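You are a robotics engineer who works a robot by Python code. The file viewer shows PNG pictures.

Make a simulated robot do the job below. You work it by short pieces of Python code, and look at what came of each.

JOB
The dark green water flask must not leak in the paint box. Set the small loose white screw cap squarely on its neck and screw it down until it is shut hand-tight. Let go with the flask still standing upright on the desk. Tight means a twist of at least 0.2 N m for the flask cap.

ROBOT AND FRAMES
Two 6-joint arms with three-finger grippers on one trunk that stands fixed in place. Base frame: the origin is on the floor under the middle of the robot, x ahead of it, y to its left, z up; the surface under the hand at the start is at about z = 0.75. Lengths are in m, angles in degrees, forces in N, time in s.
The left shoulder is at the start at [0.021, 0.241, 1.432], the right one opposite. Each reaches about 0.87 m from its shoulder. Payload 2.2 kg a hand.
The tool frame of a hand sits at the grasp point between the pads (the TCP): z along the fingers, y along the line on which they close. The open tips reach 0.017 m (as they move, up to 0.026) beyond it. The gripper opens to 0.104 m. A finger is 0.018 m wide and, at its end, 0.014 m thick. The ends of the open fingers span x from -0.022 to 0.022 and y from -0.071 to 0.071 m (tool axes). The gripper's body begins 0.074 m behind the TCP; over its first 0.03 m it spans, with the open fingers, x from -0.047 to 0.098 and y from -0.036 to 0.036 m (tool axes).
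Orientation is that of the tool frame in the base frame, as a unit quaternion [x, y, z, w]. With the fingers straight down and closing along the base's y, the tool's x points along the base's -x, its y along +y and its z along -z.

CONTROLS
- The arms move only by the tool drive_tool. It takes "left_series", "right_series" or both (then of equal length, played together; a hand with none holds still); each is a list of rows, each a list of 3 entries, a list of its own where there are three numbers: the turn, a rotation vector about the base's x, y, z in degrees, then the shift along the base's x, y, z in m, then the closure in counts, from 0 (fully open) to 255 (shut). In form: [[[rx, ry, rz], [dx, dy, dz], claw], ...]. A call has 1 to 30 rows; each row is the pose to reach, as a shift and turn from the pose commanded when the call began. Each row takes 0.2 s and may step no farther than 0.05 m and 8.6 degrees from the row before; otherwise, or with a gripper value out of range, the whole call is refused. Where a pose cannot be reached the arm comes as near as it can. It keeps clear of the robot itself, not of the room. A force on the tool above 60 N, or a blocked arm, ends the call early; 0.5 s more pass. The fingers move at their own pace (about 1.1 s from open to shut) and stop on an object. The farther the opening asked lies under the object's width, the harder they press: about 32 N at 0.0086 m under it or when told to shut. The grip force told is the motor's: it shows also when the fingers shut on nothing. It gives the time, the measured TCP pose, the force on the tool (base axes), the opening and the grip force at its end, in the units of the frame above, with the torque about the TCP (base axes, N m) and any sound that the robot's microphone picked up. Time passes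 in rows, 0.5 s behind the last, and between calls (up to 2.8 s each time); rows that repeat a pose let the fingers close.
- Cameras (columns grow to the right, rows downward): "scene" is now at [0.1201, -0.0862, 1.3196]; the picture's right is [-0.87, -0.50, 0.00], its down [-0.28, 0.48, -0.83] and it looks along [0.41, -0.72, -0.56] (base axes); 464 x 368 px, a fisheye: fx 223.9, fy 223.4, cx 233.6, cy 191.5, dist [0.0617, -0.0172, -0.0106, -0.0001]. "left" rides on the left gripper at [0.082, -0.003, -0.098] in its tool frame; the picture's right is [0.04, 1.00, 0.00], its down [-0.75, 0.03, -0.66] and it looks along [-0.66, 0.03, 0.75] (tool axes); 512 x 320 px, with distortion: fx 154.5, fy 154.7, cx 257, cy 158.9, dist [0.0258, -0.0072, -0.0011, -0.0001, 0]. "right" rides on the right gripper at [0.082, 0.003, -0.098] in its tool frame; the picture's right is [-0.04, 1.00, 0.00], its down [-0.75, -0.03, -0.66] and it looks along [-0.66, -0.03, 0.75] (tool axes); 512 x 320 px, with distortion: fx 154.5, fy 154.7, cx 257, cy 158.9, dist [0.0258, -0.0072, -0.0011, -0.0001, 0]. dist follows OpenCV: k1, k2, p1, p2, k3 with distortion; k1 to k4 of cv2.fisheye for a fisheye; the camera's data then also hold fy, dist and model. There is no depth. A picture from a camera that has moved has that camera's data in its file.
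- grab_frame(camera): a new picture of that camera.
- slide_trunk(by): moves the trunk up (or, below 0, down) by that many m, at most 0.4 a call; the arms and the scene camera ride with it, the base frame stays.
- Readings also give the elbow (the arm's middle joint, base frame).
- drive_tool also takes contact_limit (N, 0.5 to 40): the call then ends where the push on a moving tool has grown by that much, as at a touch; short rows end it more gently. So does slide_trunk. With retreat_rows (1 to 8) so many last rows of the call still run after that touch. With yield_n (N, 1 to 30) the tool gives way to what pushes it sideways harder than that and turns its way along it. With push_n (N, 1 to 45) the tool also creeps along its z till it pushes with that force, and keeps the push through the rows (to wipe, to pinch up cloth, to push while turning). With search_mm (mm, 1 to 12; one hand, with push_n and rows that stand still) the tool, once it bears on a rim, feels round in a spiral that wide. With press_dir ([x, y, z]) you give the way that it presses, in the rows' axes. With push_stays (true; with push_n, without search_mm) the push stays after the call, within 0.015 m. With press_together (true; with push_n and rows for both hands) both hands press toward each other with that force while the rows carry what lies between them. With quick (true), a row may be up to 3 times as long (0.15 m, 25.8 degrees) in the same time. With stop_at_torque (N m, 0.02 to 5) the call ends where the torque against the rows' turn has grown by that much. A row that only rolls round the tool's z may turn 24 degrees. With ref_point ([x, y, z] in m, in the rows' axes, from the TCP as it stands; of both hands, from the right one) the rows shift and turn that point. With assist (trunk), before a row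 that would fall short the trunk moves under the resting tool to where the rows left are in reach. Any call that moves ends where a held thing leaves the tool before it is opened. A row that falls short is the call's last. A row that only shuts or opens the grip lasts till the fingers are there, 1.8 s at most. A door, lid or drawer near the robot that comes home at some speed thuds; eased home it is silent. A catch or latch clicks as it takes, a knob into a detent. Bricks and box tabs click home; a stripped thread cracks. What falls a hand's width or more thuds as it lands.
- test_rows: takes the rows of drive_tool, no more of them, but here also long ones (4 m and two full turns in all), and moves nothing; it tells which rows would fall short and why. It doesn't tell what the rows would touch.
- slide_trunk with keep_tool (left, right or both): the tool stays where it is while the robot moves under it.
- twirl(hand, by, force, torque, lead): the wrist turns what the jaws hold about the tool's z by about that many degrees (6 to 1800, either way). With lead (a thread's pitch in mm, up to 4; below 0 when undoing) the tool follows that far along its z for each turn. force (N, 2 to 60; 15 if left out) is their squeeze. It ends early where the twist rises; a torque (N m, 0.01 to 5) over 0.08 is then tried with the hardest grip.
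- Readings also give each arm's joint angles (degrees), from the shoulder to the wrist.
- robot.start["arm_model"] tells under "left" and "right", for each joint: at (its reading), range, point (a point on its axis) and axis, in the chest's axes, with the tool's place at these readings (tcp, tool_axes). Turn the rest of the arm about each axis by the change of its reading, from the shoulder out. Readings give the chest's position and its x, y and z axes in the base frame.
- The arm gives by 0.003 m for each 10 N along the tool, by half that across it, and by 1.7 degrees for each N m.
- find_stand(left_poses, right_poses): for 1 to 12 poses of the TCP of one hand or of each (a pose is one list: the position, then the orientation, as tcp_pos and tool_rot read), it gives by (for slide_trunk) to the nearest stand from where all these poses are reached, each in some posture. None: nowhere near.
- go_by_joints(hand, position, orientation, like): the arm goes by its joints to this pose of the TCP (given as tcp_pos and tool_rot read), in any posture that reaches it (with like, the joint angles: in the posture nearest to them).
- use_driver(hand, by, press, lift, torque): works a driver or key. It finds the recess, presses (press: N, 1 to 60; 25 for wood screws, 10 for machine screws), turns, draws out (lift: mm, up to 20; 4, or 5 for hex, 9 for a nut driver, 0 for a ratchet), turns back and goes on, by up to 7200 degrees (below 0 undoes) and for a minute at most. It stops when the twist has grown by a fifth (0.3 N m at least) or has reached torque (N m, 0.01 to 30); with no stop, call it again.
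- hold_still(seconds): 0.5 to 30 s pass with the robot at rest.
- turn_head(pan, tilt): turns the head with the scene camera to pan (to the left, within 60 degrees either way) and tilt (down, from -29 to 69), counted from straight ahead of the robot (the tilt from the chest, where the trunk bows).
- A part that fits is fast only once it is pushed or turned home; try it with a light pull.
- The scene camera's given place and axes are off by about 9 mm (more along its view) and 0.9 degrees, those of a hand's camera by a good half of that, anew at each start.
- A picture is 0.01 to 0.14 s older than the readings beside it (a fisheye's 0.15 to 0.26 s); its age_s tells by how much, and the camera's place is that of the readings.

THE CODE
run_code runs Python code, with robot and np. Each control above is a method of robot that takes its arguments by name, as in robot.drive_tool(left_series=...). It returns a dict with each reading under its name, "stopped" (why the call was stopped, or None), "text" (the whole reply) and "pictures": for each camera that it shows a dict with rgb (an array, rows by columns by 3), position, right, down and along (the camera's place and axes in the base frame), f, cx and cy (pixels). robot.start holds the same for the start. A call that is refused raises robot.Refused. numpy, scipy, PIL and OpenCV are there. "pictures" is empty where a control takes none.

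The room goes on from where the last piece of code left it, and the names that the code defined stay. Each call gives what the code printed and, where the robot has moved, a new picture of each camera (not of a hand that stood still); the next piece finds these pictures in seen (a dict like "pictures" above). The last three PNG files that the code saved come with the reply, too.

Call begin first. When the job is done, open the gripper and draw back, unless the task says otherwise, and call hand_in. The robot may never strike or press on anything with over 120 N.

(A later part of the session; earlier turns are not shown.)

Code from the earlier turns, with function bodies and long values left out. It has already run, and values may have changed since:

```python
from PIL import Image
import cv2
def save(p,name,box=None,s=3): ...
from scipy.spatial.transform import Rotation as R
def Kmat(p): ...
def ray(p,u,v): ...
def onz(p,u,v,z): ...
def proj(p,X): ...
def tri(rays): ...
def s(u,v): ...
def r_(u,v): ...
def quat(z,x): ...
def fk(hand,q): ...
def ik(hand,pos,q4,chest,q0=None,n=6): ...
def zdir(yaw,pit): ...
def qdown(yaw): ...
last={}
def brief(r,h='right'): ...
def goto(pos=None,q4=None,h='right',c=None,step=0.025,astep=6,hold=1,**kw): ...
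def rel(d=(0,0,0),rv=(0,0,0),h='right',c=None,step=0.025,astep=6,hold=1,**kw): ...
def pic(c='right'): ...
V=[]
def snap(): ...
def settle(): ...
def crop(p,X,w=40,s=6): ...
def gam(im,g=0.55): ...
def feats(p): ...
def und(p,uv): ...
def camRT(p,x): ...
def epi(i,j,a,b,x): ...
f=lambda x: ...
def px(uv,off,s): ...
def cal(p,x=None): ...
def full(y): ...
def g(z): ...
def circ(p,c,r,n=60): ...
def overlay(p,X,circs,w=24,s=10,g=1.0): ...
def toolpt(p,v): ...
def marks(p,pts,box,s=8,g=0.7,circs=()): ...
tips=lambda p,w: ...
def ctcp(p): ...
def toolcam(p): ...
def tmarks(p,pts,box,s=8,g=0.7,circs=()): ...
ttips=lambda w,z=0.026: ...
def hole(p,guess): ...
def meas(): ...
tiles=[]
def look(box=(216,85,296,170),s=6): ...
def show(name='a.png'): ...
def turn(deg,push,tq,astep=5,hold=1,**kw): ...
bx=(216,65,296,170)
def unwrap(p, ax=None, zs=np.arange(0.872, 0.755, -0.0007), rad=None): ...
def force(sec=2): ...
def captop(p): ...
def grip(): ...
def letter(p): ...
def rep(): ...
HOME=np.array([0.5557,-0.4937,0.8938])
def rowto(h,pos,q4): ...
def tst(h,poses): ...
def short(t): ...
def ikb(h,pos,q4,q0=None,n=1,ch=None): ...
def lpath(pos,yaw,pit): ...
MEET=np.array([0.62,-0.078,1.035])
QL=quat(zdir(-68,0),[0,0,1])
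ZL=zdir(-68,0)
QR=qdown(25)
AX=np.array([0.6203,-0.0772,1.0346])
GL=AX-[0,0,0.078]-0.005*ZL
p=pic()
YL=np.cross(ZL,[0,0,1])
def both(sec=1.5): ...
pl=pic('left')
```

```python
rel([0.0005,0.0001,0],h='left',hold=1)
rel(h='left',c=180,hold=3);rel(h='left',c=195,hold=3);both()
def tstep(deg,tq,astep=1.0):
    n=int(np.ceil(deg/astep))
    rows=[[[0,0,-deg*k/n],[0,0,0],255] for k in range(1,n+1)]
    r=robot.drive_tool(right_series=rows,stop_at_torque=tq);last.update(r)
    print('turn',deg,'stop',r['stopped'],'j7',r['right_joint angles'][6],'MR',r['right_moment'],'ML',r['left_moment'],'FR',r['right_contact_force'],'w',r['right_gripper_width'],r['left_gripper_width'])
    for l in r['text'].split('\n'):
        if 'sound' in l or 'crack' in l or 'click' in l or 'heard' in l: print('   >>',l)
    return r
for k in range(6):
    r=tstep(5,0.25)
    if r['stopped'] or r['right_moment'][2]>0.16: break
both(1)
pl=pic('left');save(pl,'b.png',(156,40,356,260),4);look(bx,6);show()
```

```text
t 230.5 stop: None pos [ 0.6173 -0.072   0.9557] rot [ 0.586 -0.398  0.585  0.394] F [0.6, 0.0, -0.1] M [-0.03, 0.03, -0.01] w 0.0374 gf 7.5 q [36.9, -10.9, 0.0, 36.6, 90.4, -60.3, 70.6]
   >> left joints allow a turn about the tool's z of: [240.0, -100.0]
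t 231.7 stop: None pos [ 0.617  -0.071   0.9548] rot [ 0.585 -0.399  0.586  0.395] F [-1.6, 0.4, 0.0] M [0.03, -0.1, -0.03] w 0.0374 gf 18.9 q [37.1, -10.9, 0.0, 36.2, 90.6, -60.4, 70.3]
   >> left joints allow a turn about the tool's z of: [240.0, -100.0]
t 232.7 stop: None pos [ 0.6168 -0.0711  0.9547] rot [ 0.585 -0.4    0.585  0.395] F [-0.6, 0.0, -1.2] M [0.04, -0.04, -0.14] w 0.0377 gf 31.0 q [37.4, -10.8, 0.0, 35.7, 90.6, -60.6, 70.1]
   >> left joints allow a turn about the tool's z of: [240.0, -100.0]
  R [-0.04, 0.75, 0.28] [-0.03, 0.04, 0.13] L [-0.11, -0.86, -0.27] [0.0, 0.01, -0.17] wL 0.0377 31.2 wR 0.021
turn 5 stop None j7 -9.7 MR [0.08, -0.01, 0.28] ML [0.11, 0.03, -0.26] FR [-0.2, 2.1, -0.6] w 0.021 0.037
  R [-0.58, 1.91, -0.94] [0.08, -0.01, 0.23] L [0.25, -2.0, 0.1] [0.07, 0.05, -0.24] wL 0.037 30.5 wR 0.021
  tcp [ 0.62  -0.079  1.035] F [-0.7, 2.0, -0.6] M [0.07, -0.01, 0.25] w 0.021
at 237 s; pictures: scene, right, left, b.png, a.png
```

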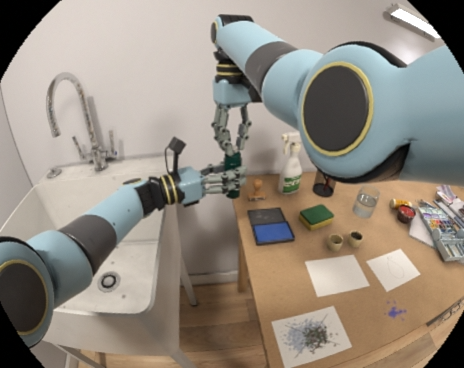

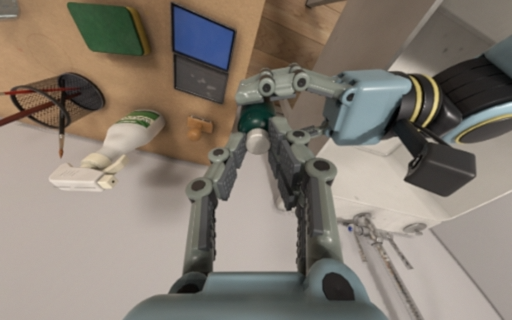

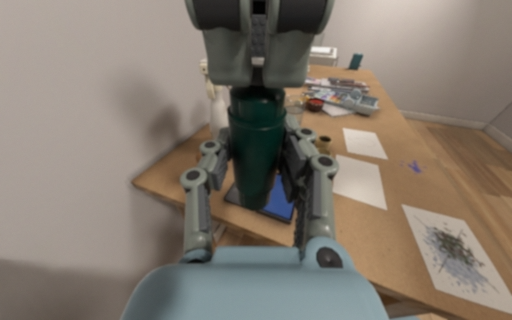

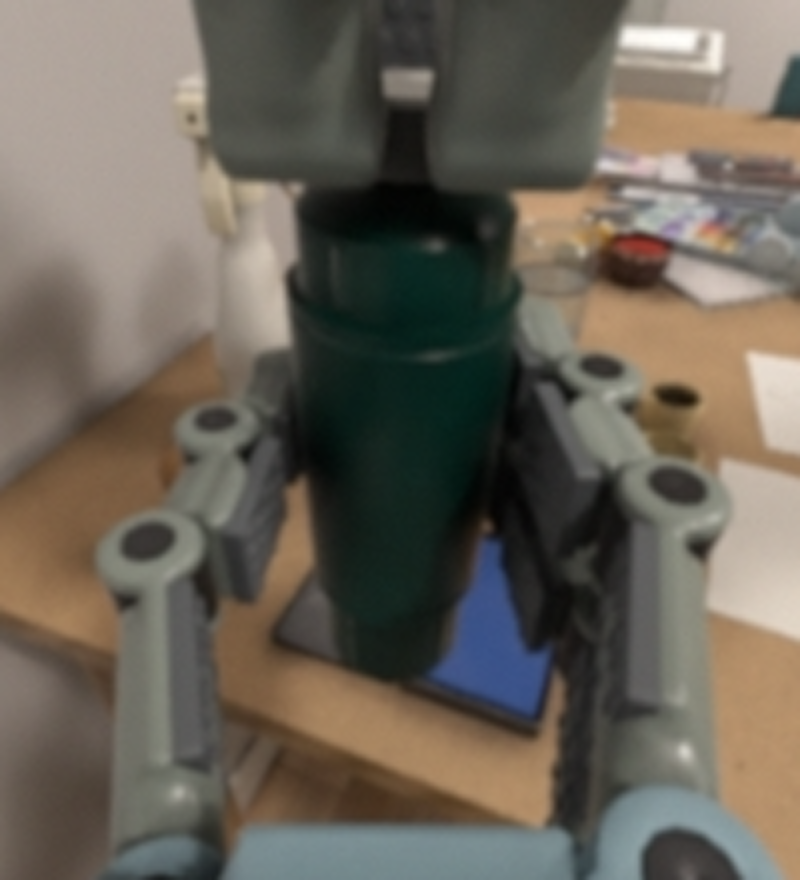

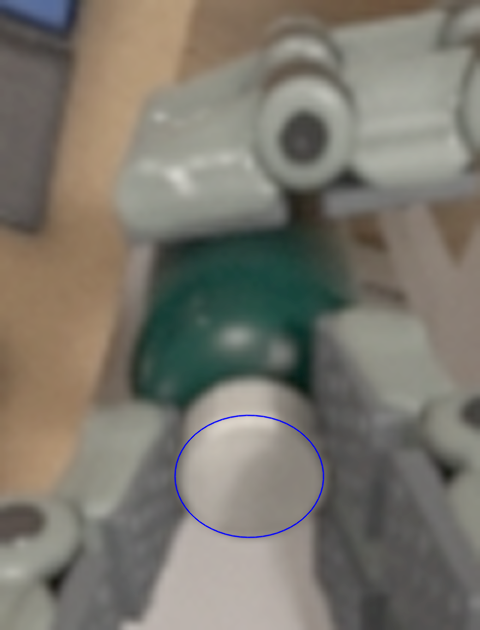

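```python
def mz(n=4):
    a=[]
    for _ in range(n):
        r=robot.hold_still(seconds=0.5);last.update(r);a.append((r['right_moment'][2],-r['left_moment'][2]))
    print('  twist',np.array(a).T,np.mean(a));return np.mean(a)
m=mz()
for k in range(3):
    r=tstep(2.5,0.15,0.5);m=mz()
    if m>0.31 or r['stopped']: break
both(1);look(bx,6);show()
```

```text
twist [[0.26 0.24 0.2  0.26]
 [0.24 0.23 0.21 0.23]] 0.23375
turn 2.5 stop None j7 -7.0 MR [0.12, 0.04, 0.29] ML [0.12, 0.09, -0.31] FR [-1.4, 2.7, -0.1] w 0.021 0.037
  twist [[0.26 0.28 0.28 0.27]
 [0.31 0.24 0.31 0.29]] 0.28
turn 2.5 stop None j7 -4.8 MR [0.11, 0.13, 0.32] ML [0.13, 0.06, -0.29] FR [-1.5, 1.8, 1.3] w 0.021 0.037
  twist [[0.3  0.28 0.33 0.25]
 [0.28 0.26 0.32 0.31]] 0.29125
turn 2.5 stop None j7 -2.1 MR [0.14, -0.01, 0.18] ML [0.18, 0.02, -0.25] FR [-0.3, 3.9, -1.6] w 0.021 0.0387
  twist [[0.2  0.21 0.21 0.19]
 [0.23 0.2  0.17 0.2 ]] 0.20125
  R [-1.05, 3.59, -1.56] [0.09, 0.07, 0.18] L [1.24, -3.63, 0.14] [0.14, 0.06, -0.19] wL 0.039 30.4 wR 0.021
  tcp [ 0.619  -0.0774  1.035 ] F [-0.3, 3.5, -1.3] M [0.11, 0.03, 0.19] w 0.021
at 250 s; pictures: scene, right, left, a.png
```

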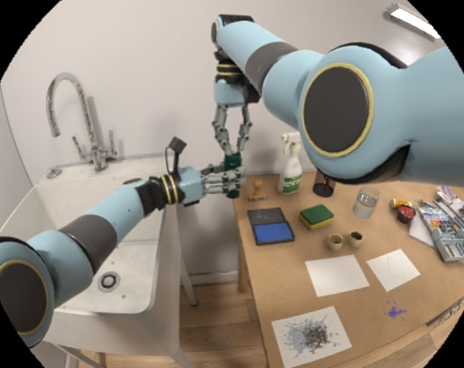

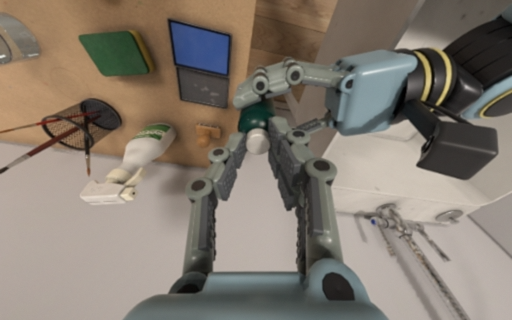

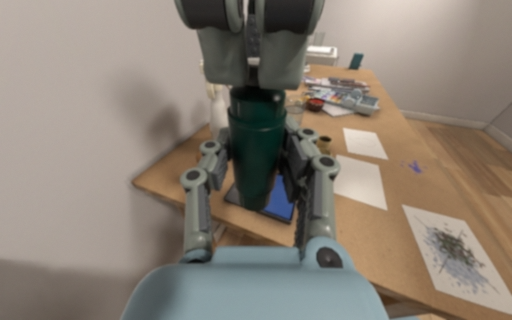

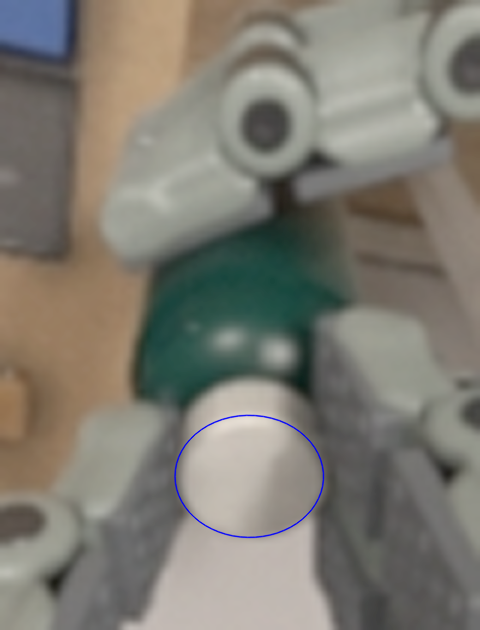

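```python
print(r['text'])
pl2=pic('left')
def enh(p,b,s,g=0.45): return gam(cv2.resize(np.array(p['rgb'])[b[1]:b[3],b[0]:b[2]],None,fx=s,fy=s,interpolation=cv2.INTER_CUBIC),g)
Image.fromarray(np.hstack([enh(q,(232,95,282,140),11) for q in (V[-3],V[-2],V[-1])])).save('a.png')
Image.fromarray(np.hstack([enh(q,(206,45,316,215),6) for q in (pl,pl2)])).save('b.png')
```

```text
time_s: 246.6
left_tcp_pos: [0.6182, -0.073, 0.9566]
left_tool_rot: [0.586, -0.401, 0.583, 0.395]
left_contact_force: [1.1, -3.8, 0.2]
left_moment: [0.18, 0.02, -0.25]
left_gripper_width: 0.0387
left_gripper_force: 30.6
left_joint angles: [37.6, -10.9, 0.0, 35.6, 90.2, -60.6, 70.4]
left_elbow: [0.2499, 0.174, 1.0805]
right_tcp_pos: [0.6192, -0.0779, 1.0349]
right_tool_rot: [-0.114, 0.993, 0.002, 0.002]
right_contact_force: [-0.3, 3.9, -1.6]
right_moment: [0.14, -0.01, 0.18]
right_gripper_width: 0.021
right_gripper_force: 31.6
right_joint angles: [57.5, -16.6, 0.0, 50.9, -9.3, -108.2, -2.1]
right_elbow: [0.3154, -0.1429, 1.176]
right joints allow a turn about the tool's z of: [170.0, -170.0]
trunk travel left (down, up): [-0.524, 0.218]
chest position: [0.0047, -0.0004, 1.3322]
chest axes: [[0.9999, 0.0, -0.0151], [0.0, 1.0, 0.0001], [0.0151, -0.0001, 0.9999]]
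head pan, tilt: [-8.1, 35.0]
at 250 s; pictures: a.png, b.png
```

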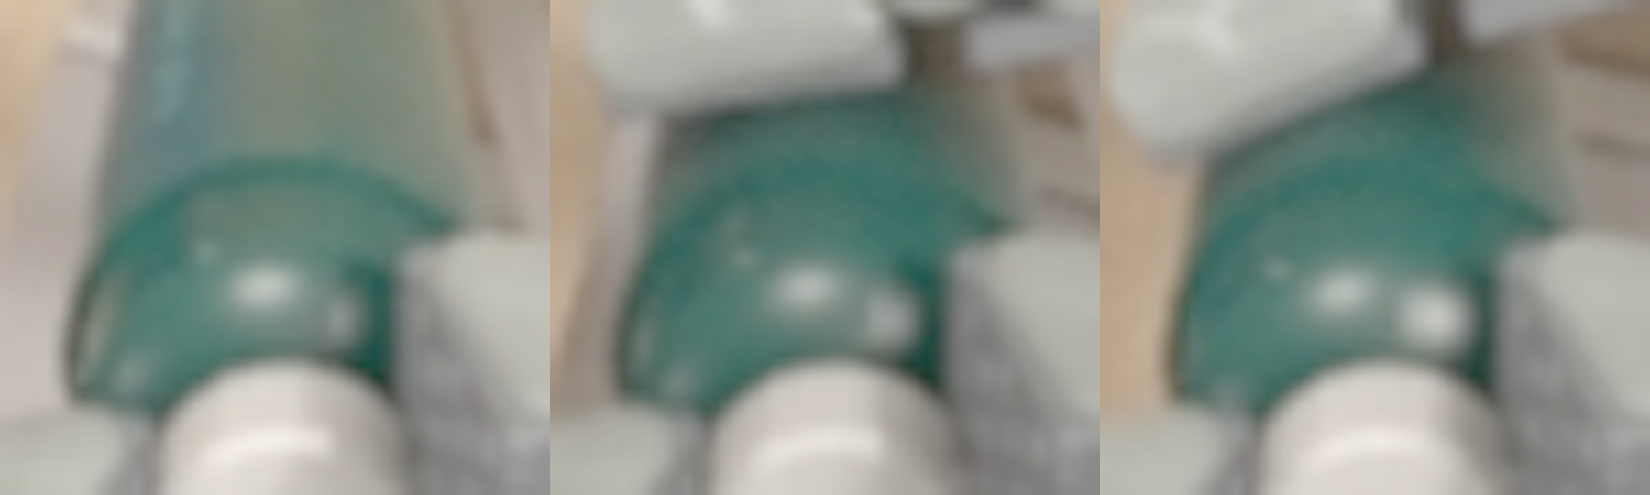

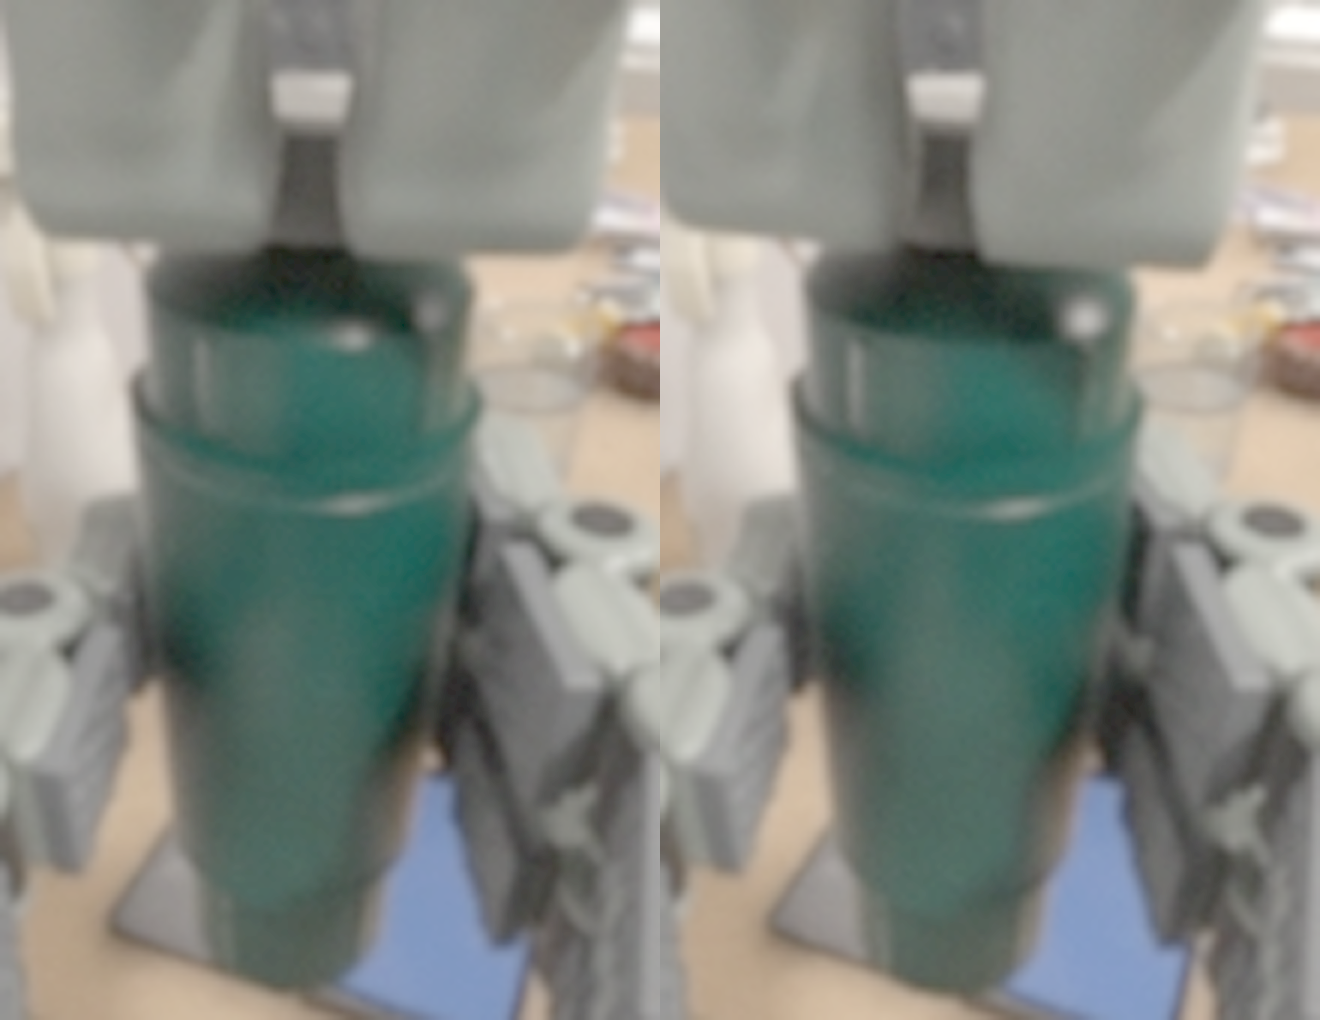

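```python
for c in (180,168,155,120):
    rel(h='left',c=c,hold=2)
both(1)
rel(-0.05*ZL,h='left',step=0.005,hold=2);both(1)
p=look(bx,6);print(letter(p));tiles.insert(0,tmarks(V[-4],[],bx,6));show()
pl=pic('left');Image.fromarray(enh(pl,(206,45,316,215),6)).save('b.png')
```

```text
t 250.9 stop: None pos [ 0.6181 -0.0729  0.9565] rot [ 0.586 -0.401  0.583  0.395] F [1.6, -3.4, 0.2] M [0.15, 0.05, -0.21] w 0.039 gf 30.5 q [37.5, -10.9, 0.0, 35.7, 90.2, -60.5, 70.4]
   >> left joints allow a turn about the tool's z of: [240.0, -100.0]
t 251.7 stop: None pos [ 0.6173 -0.0729  0.9552] rot [ 0.584 -0.398  0.585  0.397] F [1.6, -2.8, 0.2] M [0.01, -0.06, -0.19] w 0.0375 gf 7.8 q [37.4, -10.9, 0.0, 35.5, 91.0, -60.5, 70.0]
   >> left joints allow a turn about the tool's z of: [240.0, -100.0]
t 252.8 stop: None pos [ 0.6167 -0.0724  0.9559] rot [ 0.585 -0.398  0.585  0.397] F [-0.5, -0.4, -0.2] M [0.0, 0.0, 0.01] w 0.0403 gf 0.0 q [37.4, -10.8, 0.0, 35.4, 91.0, -60.6, 70.0]
   >> left joints allow a turn about the tool's z of: [240.0, -100.0]
t 253.7 stop: None pos [ 0.6168 -0.0724  0.9557] rot [ 0.586 -0.396  0.586  0.396] F [0.8, -0.5, -0.4] M [0.01, 0.0, 0.02] w 0.0552 gf 0.0 q [37.5, -10.8, 0.0, 35.3, 91.0, -60.6, 69.9]
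   >> left joints allow a turn about the tool's z of: [240.0, -100.0]
  R [0.0, 0.08, -0.77] [0.02, -0.01, 0.03] L [-0.03, -0.05, -0.06] [-0.01, 0.01, 0.01] wL 0.0552 0.0 wR 0.021
t 257.2 stop: None pos [ 0.5997 -0.0271  0.956 ] rot [ 0.585 -0.398  0.585  0.396] F [-0.1, 1.2, 0.1] M [-0.01, -0.01, -0.01] w 0.0552 gf 0.0 q [30.2, -7.0, 0.0, 48.8, 89.5, -64.2, 77.1]
   >> left joints allow a turn about the tool's z of: [250.0, -90.0]
  R [-0.03, -0.07, -0.99] [-0.02, 0.02, -0.03] L [0.27, 0.01, 0.15] [0.0, -0.02, -0.02] wL 0.0552 0.1 wR 0.021
  tcp [ 0.6197 -0.0802  1.0354] F [0.5, -1.3, -0.2] M [0.05, -0.01, -0.01] w 0.021
(np.float64(41.0), 3.89)
at 259 s; pictures: scene, left, a.png, b.png
```

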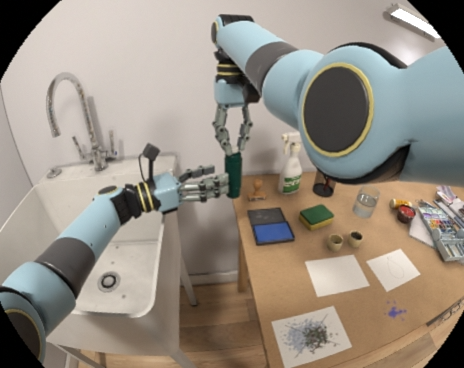

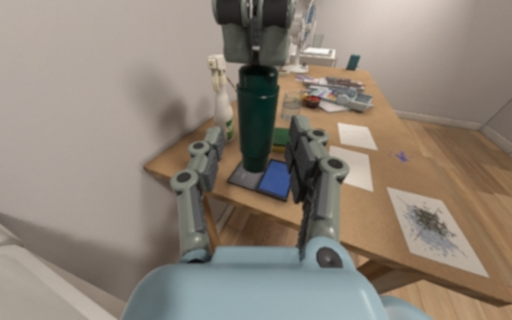

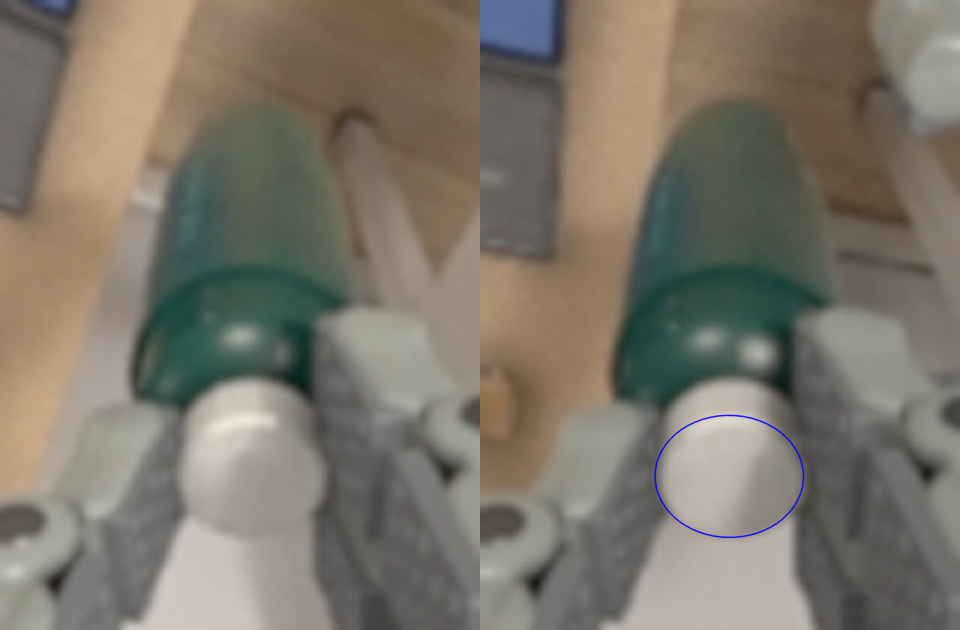

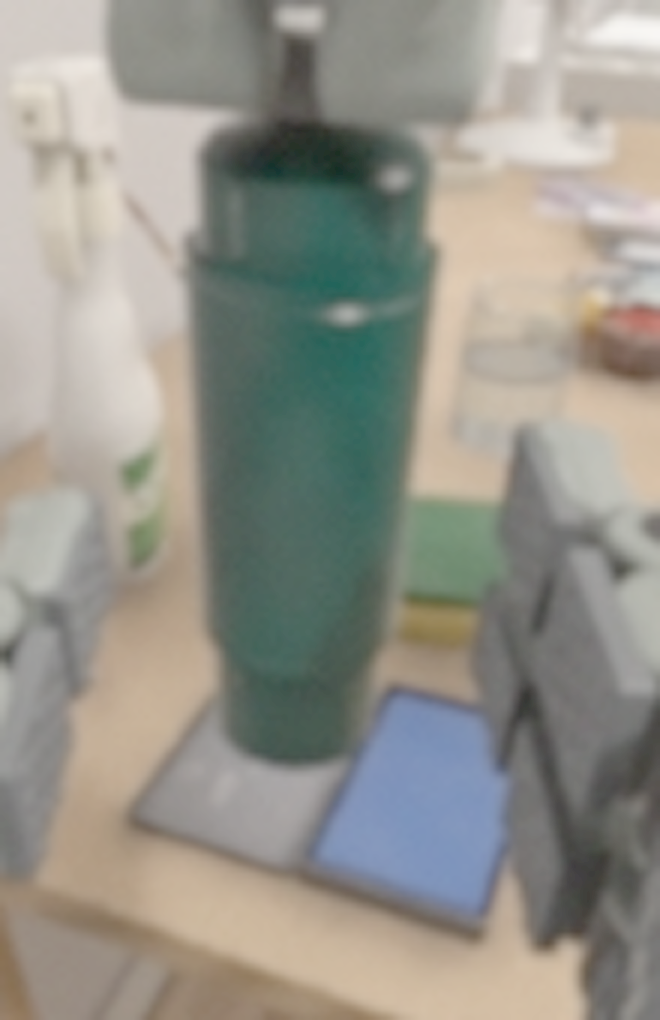

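```python
rel(0.048*ZL,h='left',step=0.005,hold=2,contact_limit=4)
for c in (145,160,170,180,195):
    rel(h='left',c=c,hold=2)
both(1);m=mz()
for k in range(6):
    r=tstep(1.5,0.2,0.5);m=mz(3)
    if m>0.27 or r['stopped']: break
both(1)
```

```text
t 261.3 stop: None pos [ 0.6169 -0.0696  0.9564] rot [ 0.585 -0.397  0.586  0.397] F [-0.4, 0.2, -0.3] M [-0.01, 0.01, 0.01] w 0.0552 gf 0.1 q [37.1, -10.6, 0.0, 36.2, 90.9, -60.8, 70.5]
   >> left joints allow a turn about the tool's z of: [240.0, -100.0]
t 262.3 stop: None pos [ 0.6177 -0.0704  0.9566] rot [ 0.585 -0.397  0.585  0.397] F [0.0, 0.8, 0.8] M [0.03, -0.02, -0.02] w 0.0442 gf 0.0 q [36.8, -10.7, 0.0, 36.7, 90.6, -60.7, 70.8]
   >> left joints allow a turn about the tool's z of: [240.0, -100.0]
t 263.3 stop: None pos [ 0.6178 -0.0707  0.9565] rot [ 0.585 -0.397  0.585  0.397] F [0.7, 0.2, -0.4] M [-0.01, 0.04, -0.01] w 0.0383 gf 0.1 q [37.1, -10.7, 0.0, 36.1, 90.8, -60.7, 70.5]
   >> left joints allow a turn about the tool's z of: [240.0, -100.0]
t 264.1 stop: None pos [ 0.6174 -0.0706  0.9568] rot [ 0.586 -0.396  0.586  0.396] F [0.6, 0.0, 0.3] M [0.0, -0.04, 0.0] w 0.038 gf 10.4 q [36.9, -10.7, 0.0, 36.6, 90.6, -60.7, 70.8]
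   >> left joints allow a turn about the tool's z of: [240.0, -100.0]
t 265.1 stop: None pos [ 0.6171 -0.0705  0.9577] rot [ 0.586 -0.397  0.585  0.395] F [-0.8, -0.7, 1.2] M [0.04, -0.06, -0.01] w 0.038 gf 25.1 q [37.0, -10.7, 0.0, 36.5, 90.6, -60.7, 70.7]
   >> left joints allow a turn about the tool's z of: [240.0, -100.0]
t 265.9 stop: None pos [ 0.6168 -0.0705  0.9572] rot [ 0.585 -0.397  0.585  0.397] F [-0.9, -0.3, 1.1] M [-0.01, -0.04, 0.01] w 0.038 gf 31.4 q [36.9, -10.7, 0.0, 36.4, 90.7, -60.7, 70.6]
   >> left joints allow a turn about the tool's z of: [240.0, -100.0]
  R [1.08, 0.16, -0.43] [0.0, -0.04, -0.04] L [-0.87, -0.36, 0.0] [0.02, -0.07, 0.03] wL 0.038 31.6 wR 0.021
  twist [[-0.03  0.01 -0.02 -0.04]
 [-0.01 -0.   -0.02  0.04]] -0.00875
turn 1.5 stop stopped in row 3 (right hand): the torque grew by the amount asked; the commanded pose is now the measured one j7 -0.8 MR [0.03, 0.01, 0.12] ML [-0.04, 0.01, -0.07] FR [-0.4, -0.6, -1.2] w 0.021 0.038
  twist [[0.11 0.11 0.06]
 [0.06 0.14 0.11]] 0.09833333333333333
  R [0.77, 0.05, -0.68] [0.05, -0.01, 0.08] L [-0.45, -0.15, 0.23] [-0.03, -0.07, -0.1] wL 0.038 31.4 wR 0.021
at 273 s; pictures: scene, left
```

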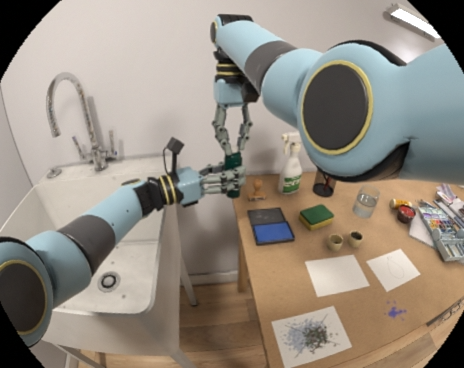

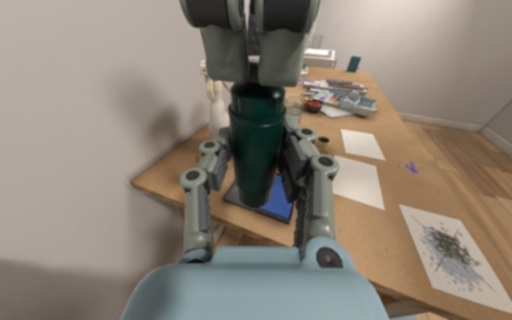

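```python
for k in range(5):
    r=tstep(1.0,0.3,0.33);m=mz(3)
    if m>0.28 or r['stopped']: break
both(1)
```

```text
turn 1.0 stop None j7 0.1 MR [0.01, 0.04, 0.29] ML [-0.04, 0.01, -0.27] FR [-0.2, -0.2, -1.3] w 0.021 0.038
  twist [[0.29 0.31 0.29]
 [0.25 0.26 0.26]] 0.27666666666666667
turn 1.0 stop None j7 1.1 MR [0.01, -0.01, 0.3] ML [-0.06, 0.06, -0.3] FR [-1.7, -0.3, -1.6] w 0.021 0.038
  twist [[0.26 0.25 0.25]
 [0.23 0.23 0.24]] 0.24333333333333332
turn 1.0 stop None j7 2.1 MR [0.0, 0.08, 0.28] ML [0.0, -0.01, -0.25] FR [-0.3, 1.6, -0.7] w 0.021 0.0387
  twist [[0.26 0.28 0.25]
 [0.28 0.27 0.26]] 0.26666666666666666
turn 1.0 stop None j7 3.4 MR [0.07, 0.09, 0.32] ML [0.03, 0.09, -0.32] FR [-1.1, 0.1, -1.2] w 0.021 0.0387
  twist [[0.34 0.32 0.33]
 [0.34 0.32 0.34]] 0.3316666666666667
  R [-0.92, 0.33, 0.83] [0.04, 0.04, 0.34] L [0.69, -0.5, -0.19] [0.01, 0.08, -0.33] wL 0.0387 30.8 wR 0.021
at 284 s; pictures: scene, right, left
```

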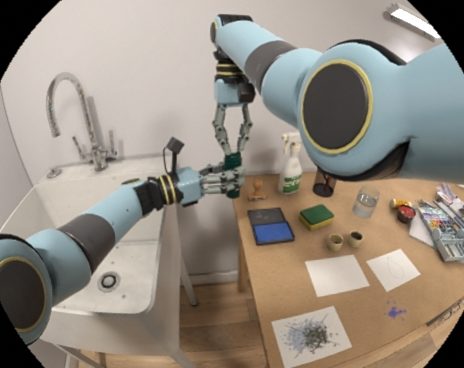

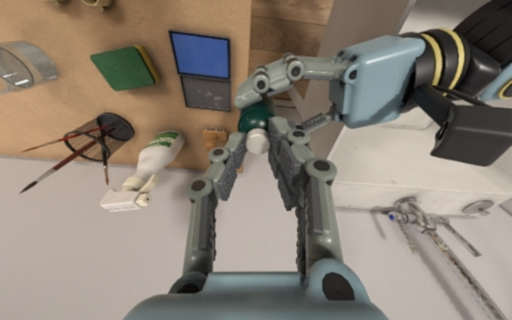

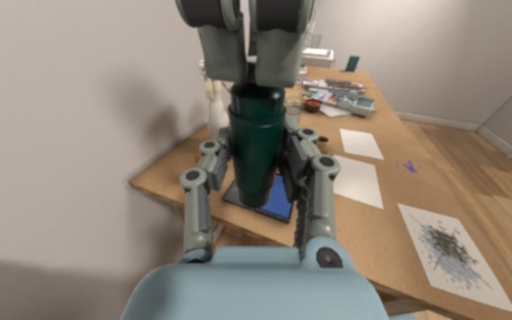

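```python
for c in (180,168,155,120):
    rel(h='left',c=c,hold=2)
both(1)
rel(-0.11*ZL+[0,0,0.03],h='left',step=0.008,hold=2);both(1)
p=look(bx,5);print(letter(p))
QR=qdown(8)
goto([0.62,-0.25,1.03],QR,step=0.012);settle()
goto([0.60,-0.40,1.01],QR,step=0.012);settle()
goto([0.556,-0.493,0.97],QR,step=0.01);settle()
goto([HOME[0],HOME[1],0.908],QR,step=0.008,hold=2);p=look(bx,5);print(letter(p),R.from_quat(p['rot']).apply([0,0,1]));show()
```

```text
t 284.4 stop: None pos [ 0.6176 -0.0694  0.9559] rot [ 0.584 -0.399  0.581  0.402] F [0.1, 0.5, -0.1] M [0.0, 0.03, -0.31] w 0.0387 gf 30.8 q [37.9, -10.5, 0.0, 34.9, 90.9, -61.6, 70.4]
   >> left joints allow a turn about the tool's z of: [240.0, -100.0]
t 285.2 stop: None pos [ 0.6178 -0.0696  0.956 ] rot [ 0.584 -0.399  0.582  0.401] F [-0.6, -0.3, -0.7] M [-0.02, 0.02, -0.15] w 0.0384 gf 8.9 q [37.6, -10.6, 0.0, 35.5, 90.8, -61.3, 70.7]
   >> left joints allow a turn about the tool's z of: [240.0, -100.0]
t 286.4 stop: None pos [ 0.6178 -0.0695  0.9559] rot [ 0.586 -0.396  0.583  0.399] F [0.3, 0.5, 0.0] M [0.01, 0.03, -0.03] w 0.041 gf 0.0 q [37.0, -10.7, 0.0, 36.4, 90.6, -60.8, 71.1]
   >> left joints allow a turn about the tool's z of: [240.0, -100.0]
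t 287.3 stop: None pos [ 0.6179 -0.0693  0.9558] rot [ 0.586 -0.396  0.583  0.399] F [-0.3, 0.0, 0.0] M [0.01, -0.01, -0.01] w 0.0552 gf 0.1 q [37.1, -10.7, 0.0, 36.4, 90.6, -60.8, 71.1]
   >> left joints allow a turn about the tool's z of: [240.0, -100.0]
  R [-0.05, 0.15, -0.62] [0.02, -0.01, 0.0] L [-0.04, -0.08, -0.08] [-0.02, -0.03, 0.0] wL 0.0552 0.0 wR 0.021
t 291.8 stop: None pos [0.5758 0.0332 0.9886] rot [ 0.586 -0.397  0.583  0.399] F [0.8, -0.2, -0.2] M [0.05, -0.03, 0.02] w 0.0552 gf 0.1 q [22.9, -1.4, 0.0, 66.9, 89.0, -67.8, 89.2]
   >> left joints allow a turn about the tool's z of: [260.0, -80.0]
  R [-0.17, -0.05, -0.69] [0.0, 0.01, 0.01] L [0.19, 0.07, -0.34] [0.0, 0.02, 0.02] wL 0.0552 0.1 wR 0.021
  tcp [ 0.6197 -0.0786  1.0344] F [0.1, -0.8, -1.4] M [-0.01, -0.04, -0.01] w 0.021
(np.float64(42.0), 4.14)
t 296.7 stop: None pos [ 0.62   -0.2495  1.0307] rot [-0.07   0.998 -0.001  0.001] F [-0.9, 0.0, -1.6] M [0.01, -0.04, 0.02] w 0.021 gf 30.7 q [53.7, 0.9, 0.0, 60.0, 0.5, -112.8, -8.6]
   >> right joints allow a turn about the tool's z of: [180.0, -160.0]
t 300.2 stop: None pos [ 0.6002 -0.4008  1.0106] rot [-0.07   0.998 -0.001  0.001] F [-0.4, 0.4, -0.7] M [-0.02, -0.03, 0.03] w 0.021 gf 31.0 q [51.5, 17.2, 0.0, 57.6, 11.3, -109.2, -17.8]
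   >> right joints allow a turn about the tool's z of: [190.0, -150.0]
t 303.5 stop: None pos [ 0.5558 -0.4945  0.9703] rot [-0.071  0.998 -0.001  0.   ] F [0.1, 0.2, -1.5] M [-0.01, -0.03, 0.0] w 0.021 gf 31.3 q [44.5, 28.0, 0.0, 57.8, 20.4, -104.1, -23.0]
   >> right joints allow a turn about the tool's z of: [190.0, -150.0]
t 306.2 stop: None pos [ 0.5562 -0.4925  0.9083] rot [-0.066  0.998  0.    -0.001] F [-0.1, -0.3, 0.1] M [0.02, 0.01, -0.01] w 0.021 gf 30.7 q [43.1, 26.0, 0.0, 49.5, 18.9, -94.6, -24.3]
   >> right joints allow a turn about the tool's z of: [190.0, -140.0]
  tcp [ 0.555  -0.4927  0.9081] F [0.3, 0.0, -0.5] M [0.02, -0.03, 0.0] w 0.021
(np.float64(42.0), 1.82) [-0.002  -0.0001 -1.    ]
at 307 s; pictures: scene, right, left, a.png
```

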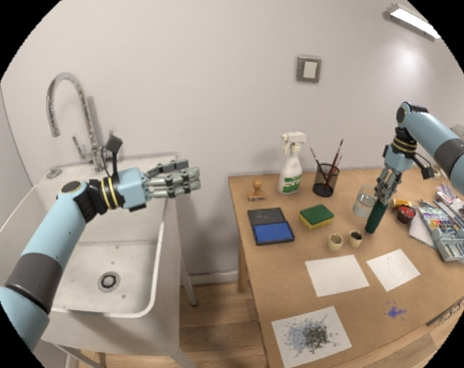

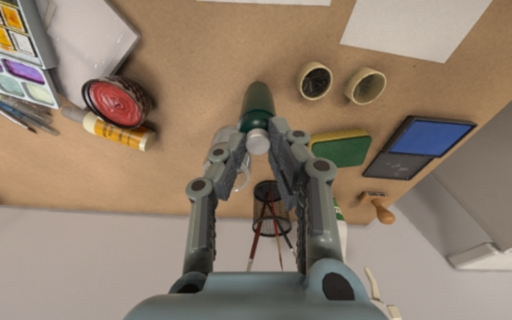

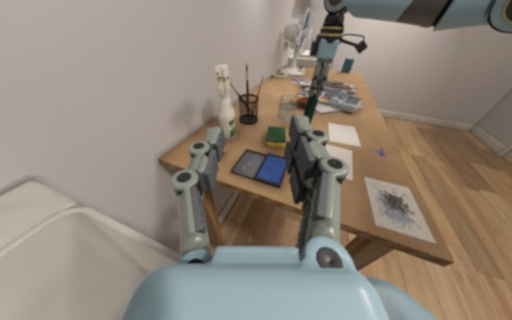

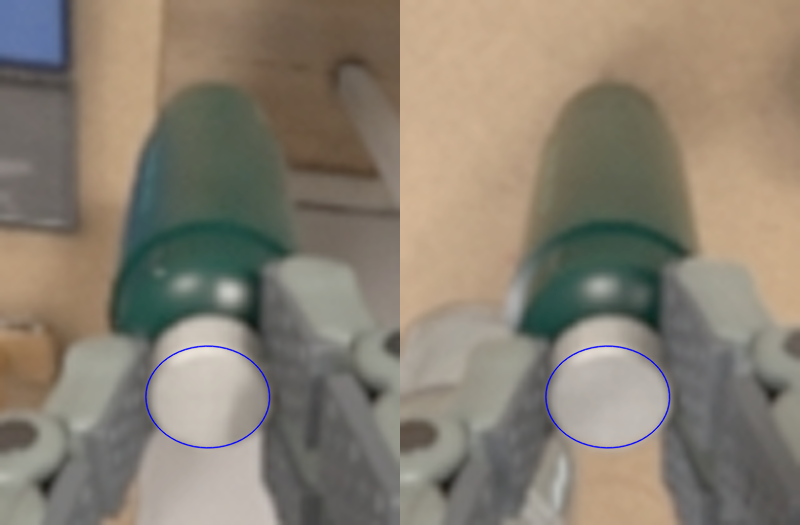

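```python
rel([0,0,-0.008],step=0.002,hold=1,contact_limit=3);settle()
r=rel([0,0,-0.010],step=0.0005,hold=0,contact_limit=2.5)
both(1.5);look(bx,5);show()
```

```text
t 307.8 stop: None pos [ 0.5565 -0.4934  0.899 ] rot [-0.066  0.998  0.    -0.001] F [-0.4, -0.4, -0.8] M [-0.01, -0.03, 0.03] w 0.021 gf 31.2 q [43.2, 25.8, 0.0, 47.9, 18.7, -93.1, -24.6]
   >> right joints allow a turn about the tool's z of: [190.0, -140.0]
t 311.6 stop: stopped in row 14 (right hand): the force on the tool changed by as much as was asked; the commanded pose now lies on the row's line, as far along as the tool got pos [ 0.5557 -0.4936  0.8955] rot [-0.066  0.998  0.    -0.001] F [-0.4, -0.6, -1.2] M [-0.01, 0.04, -0.02] w 0.021 gf 31.1 q [43.2, 25.6, 0.0, 47.0, 18.5, -92.3, -24.8]
   >> right joints allow a turn about the tool's z of: [190.0, -140.0]
   >> stopped in row 14 (right hand): the force on the tool changed by as much as was asked; the commanded pose now lies on the row's line, as far along as the tool got
  R [0.03, 0.06, -0.93] [-0.02, 0.01, 0.01] L [-0.06, -0.14, -0.01] [-0.01, 0.03, 0.02] wL 0.0552 0.1 wR 0.021
  tcp [ 0.5555 -0.4934  0.8946] F [-1.1, -0.2, -1.0] M [0.03, -0.03, -0.02] w 0.021
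at 314 s; pictures: scene, right, a.png
```

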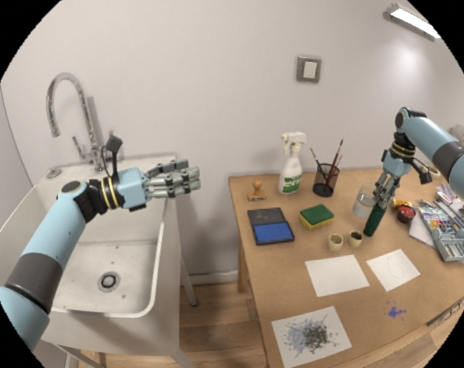

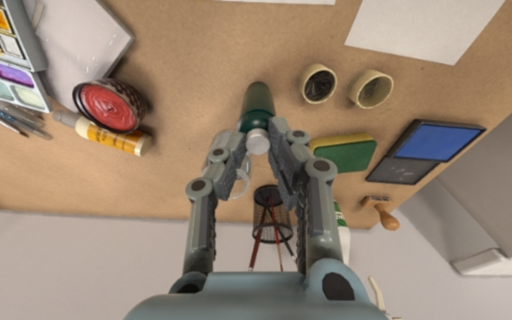

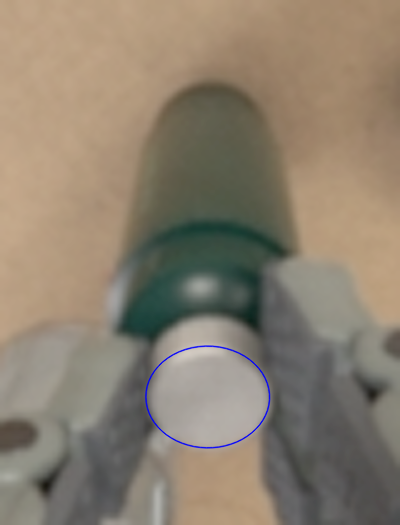

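```python
for k in range(6):
    rel([0,0,-0.0006],hold=1);r=both(1)
    if r['right_mean force'][2]>0.4: break
ok=r['right_mean force'][2]>0.4
if ok:
    for c in (222,212,204,190,165):
        rel(c=c,hold=2)
    both(1);look(bx,5);show()
```

```text
t 314.1 stop: None pos [ 0.5558 -0.4936  0.8955] rot [-0.066  0.998  0.    -0.001] F [-0.1, 0.1, -0.2] M [0.02, -0.02, 0.02] w 0.021 gf 30.7 q [43.2, 25.6, 0.0, 47.0, 18.5, -92.3, -24.8]
   >> right joints allow a turn about the tool's z of: [190.0, -140.0]
  R [0.06, -0.04, -0.5] [0.0, -0.01, 0.03] L [0.17, -0.24, 0.01] [0.02, -0.02, -0.02] wL 0.0552 0.1 wR 0.021
t 315.8 stop: None pos [ 0.5557 -0.4937  0.8954] rot [-0.066  0.998  0.001 -0.001] F [-0.1, 0.6, 1.8] M [0.05, 0.02, -0.03] w 0.021 gf 31.6 q [43.3, 25.7, 0.0, 46.9, 18.6, -92.2, -24.8]
   >> right joints allow a turn about the tool's z of: [190.0, -140.0]
  R [-0.13, -0.05, 1.76] [-0.01, 0.01, 0.02] L [0.0, -0.25, -0.29] [-0.01, -0.02, 0.02] wL 0.0552 0.1 wR 0.021
t 317.6 stop: None pos [ 0.5559 -0.4936  0.8954] rot [-0.066  0.998  0.    -0.001] F [-0.4, -0.4, 1.9] M [0.03, 0.02, -0.03] w 0.021 gf 19.5 q [43.4, 25.6, 0.0, 46.7, 18.5, -92.2, -24.9]
   >> right joints allow a turn about the tool's z of: [190.0, -140.0]
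t 318.4 stop: None pos [ 0.5555 -0.4937  0.8953] rot [-0.066  0.998  0.    -0.001] F [0.5, -1.4, 2.1] M [-0.01, 0.0, 0.0] w 0.021 gf 10.4 q [43.2, 25.7, 0.0, 46.9, 18.6, -92.2, -24.8]
   >> right joints allow a turn about the tool's z of: [190.0, -140.0]
t 319.3 stop: None pos [ 0.5564 -0.4939  0.8932] rot [-0.066  0.998  0.001  0.   ] F [0.0, -1.3, -1.1] M [-0.01, -0.01, 0.01] w 0.021 gf 0.8 q [43.1, 25.7, 0.0, 46.9, 18.7, -92.0, -24.8]
   >> right joints allow a turn about the tool's z of: [190.0, -140.0]
t 320.2 stop: None pos [ 0.5563 -0.4939  0.8932] rot [-0.066  0.998  0.001  0.   ] F [-0.1, 0.0, 0.0] M [0.03, 0.03, 0.01] w 0.0267 gf 0.0 q [43.1, 25.7, 0.0, 46.9, 18.7, -92.0, -24.9]
   >> right joints allow a turn about the tool's z of: [190.0, -140.0]
t 321.2 stop: None pos [ 0.5567 -0.494   0.8937] rot [-0.066  0.998  0.001  0.   ] F [-0.1, 0.2, -0.4] M [-0.01, -0.01, 0.01] w 0.0368 gf 0.1 q [43.3, 25.7, 0.0, 46.7, 18.6, -92.0, -24.9]
   >> right joints allow a turn about the tool's z of: [190.0, -140.0]
  R [0.13, -0.1, 0.14] [0.02, -0.01, 0.0] L [-0.14, 0.05, -0.12] [0.04, -0.01, 0.0] wL 0.0552 0.1 wR 0.0368
  tcp [ 0.5559 -0.4942  0.8937] F [-0.1, -0.2, -0.1] M [0.01, -0.01, -0.02] w 0.0368
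at 323 s; pictures: scene, right, a.png
```

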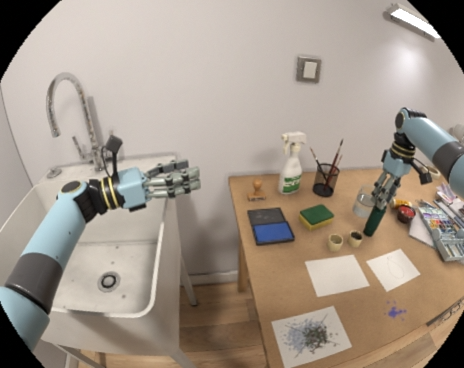

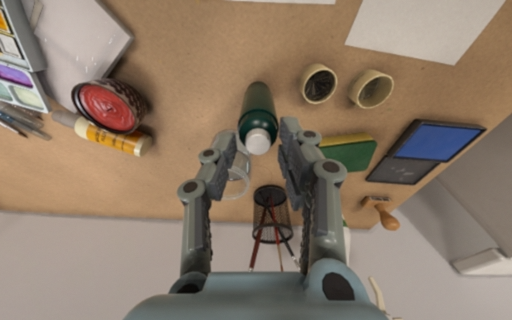

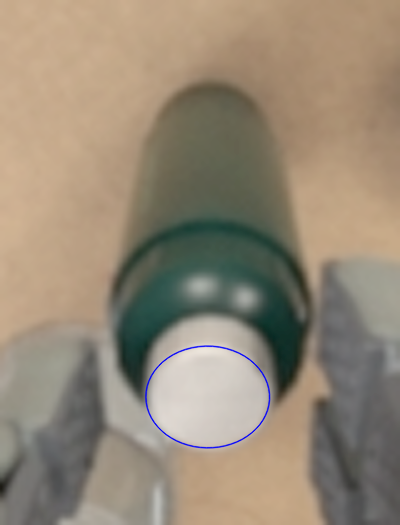

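```python
rel(c=110,hold=2)
rel([0,0,0.05],step=0.008);rel(c=0,hold=4);settle()
goto([0.48,-0.492,0.94],qdown(0),step=0.015);settle()
goto([0.48,-0.492,0.88],qdown(0),step=0.015);p=snap()
Image.fromarray(np.hstack([enh(q,(196,100,316,240),6,0.7) for q in (V[6],p)])).save('a.png')
goto([0.45,-0.49,0.92],qdown(0),step=0.015);settle()
goto([0.42,-0.48,0.96],qdown(0),step=0.015);settle()
rel(h='left',c=0,hold=4)
robot.turn_head(pan=-48,tilt=42);both(2)
save(pic('scene'),'b.png',(60,80,380,340),4)
```

```text
t 323.7 stop: None pos [ 0.5564 -0.4941  0.8934] rot [-0.066  0.998  0.001 -0.001] F [-0.1, 0.2, 0.0] M [-0.01, 0.0, 0.03] w 0.0586 gf 0.0 q [43.3, 25.7, 0.0, 46.7, 18.7, -92.1, -24.9]
   >> right joints allow a turn about the tool's z of: [190.0, -140.0]
t 325.5 stop: None pos [ 0.556  -0.4926  0.9436] rot [-0.066  0.998  0.001  0.   ] F [0.3, -0.8, 0.9] M [0.03, 0.01, 0.01] w 0.0586 gf 0.1 q [43.4, 27.2, 0.0, 55.2, 20.1, -100.4, -23.0]
   >> right joints allow a turn about the tool's z of: [190.0, -150.0]
t 327.1 stop: None pos [ 0.5559 -0.4927  0.9435] rot [-0.066  0.998  0.001 -0.001] F [-0.7, 0.8, 0.1] M [0.0, -0.02, -0.01] w 0.1032 gf 0.0 q [43.4, 27.2, 0.0, 55.1, 20.1, -100.4, -23.1]
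   >> right joints allow a turn about the tool's z of: [190.0, -150.0]
t 329.3 stop: None pos [ 0.4814 -0.492   0.9404] rot [-0.001  1.    -0.002  0.003] F [-0.1, 0.3, -0.1] M [0.01, 0.0, -0.02] w 0.1032 gf 0.1 q [26.1, 35.1, 0.0, 78.9, 32.5, -105.5, -6.8]
   >> right joints allow a turn about the tool's z of: [180.0, -160.0]
t 331.2 stop: None pos [ 0.4783 -0.492   0.8784] rot [-0.003  1.    -0.002 -0.001] F [-1.1, -0.4, 0.6] M [-0.01, 0.02, 0.01] w 0.1032 gf 0.0 q [24.3, 31.9, 0.0, 71.5, 29.0, -97.6, -10.0]
   >> right joints allow a turn about the tool's z of: [180.0, -160.0]
t 333.1 stop: None pos [ 0.4498 -0.4897  0.9198] rot [0.003 1.    0.003 0.001] F [0.0, 0.5, -0.4] M [-0.01, 0.01, 0.02] w 0.1032 gf 0.0 q [18.9, 38.0, 0.0, 84.2, 37.1, -103.3, -3.2]
   >> right joints allow a turn about the tool's z of: [170.0, -160.0]
t 334.9 stop: None pos [ 0.42   -0.4791  0.9619] rot [-0.001  1.     0.    -0.001] F [0.2, 0.1, -0.6] M [-0.01, 0.02, 0.02] w 0.1032 gf 0.0 q [14.1, 44.2, 0.0, 96.0, 45.4, -107.6, 4.3]
   >> right joints allow a turn about the tool's z of: [160.0, -170.0]
t 337.0 stop: None pos [0.5744 0.0315 0.988 ] rot [ 0.588 -0.395  0.583  0.398] F [-0.6, -0.7, 0.0] M [0.03, -0.01, 0.0] w 0.1039 gf 0.1 q [22.8, -1.5, 0.0, 67.0, 88.9, -67.8, 89.3]
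   >> left joints allow a turn about the tool's z of: [260.0, -80.0]
  R [-0.13, 0.02, 0.11] [0.0, 0.0, 0.0] L [0.05, -0.05, -0.13] [0.01, -0.03, 0.01] wL 0.1039 0.1 wR 0.1032
at 340 s; pictures: scene, right, left, a.png, b.png
```

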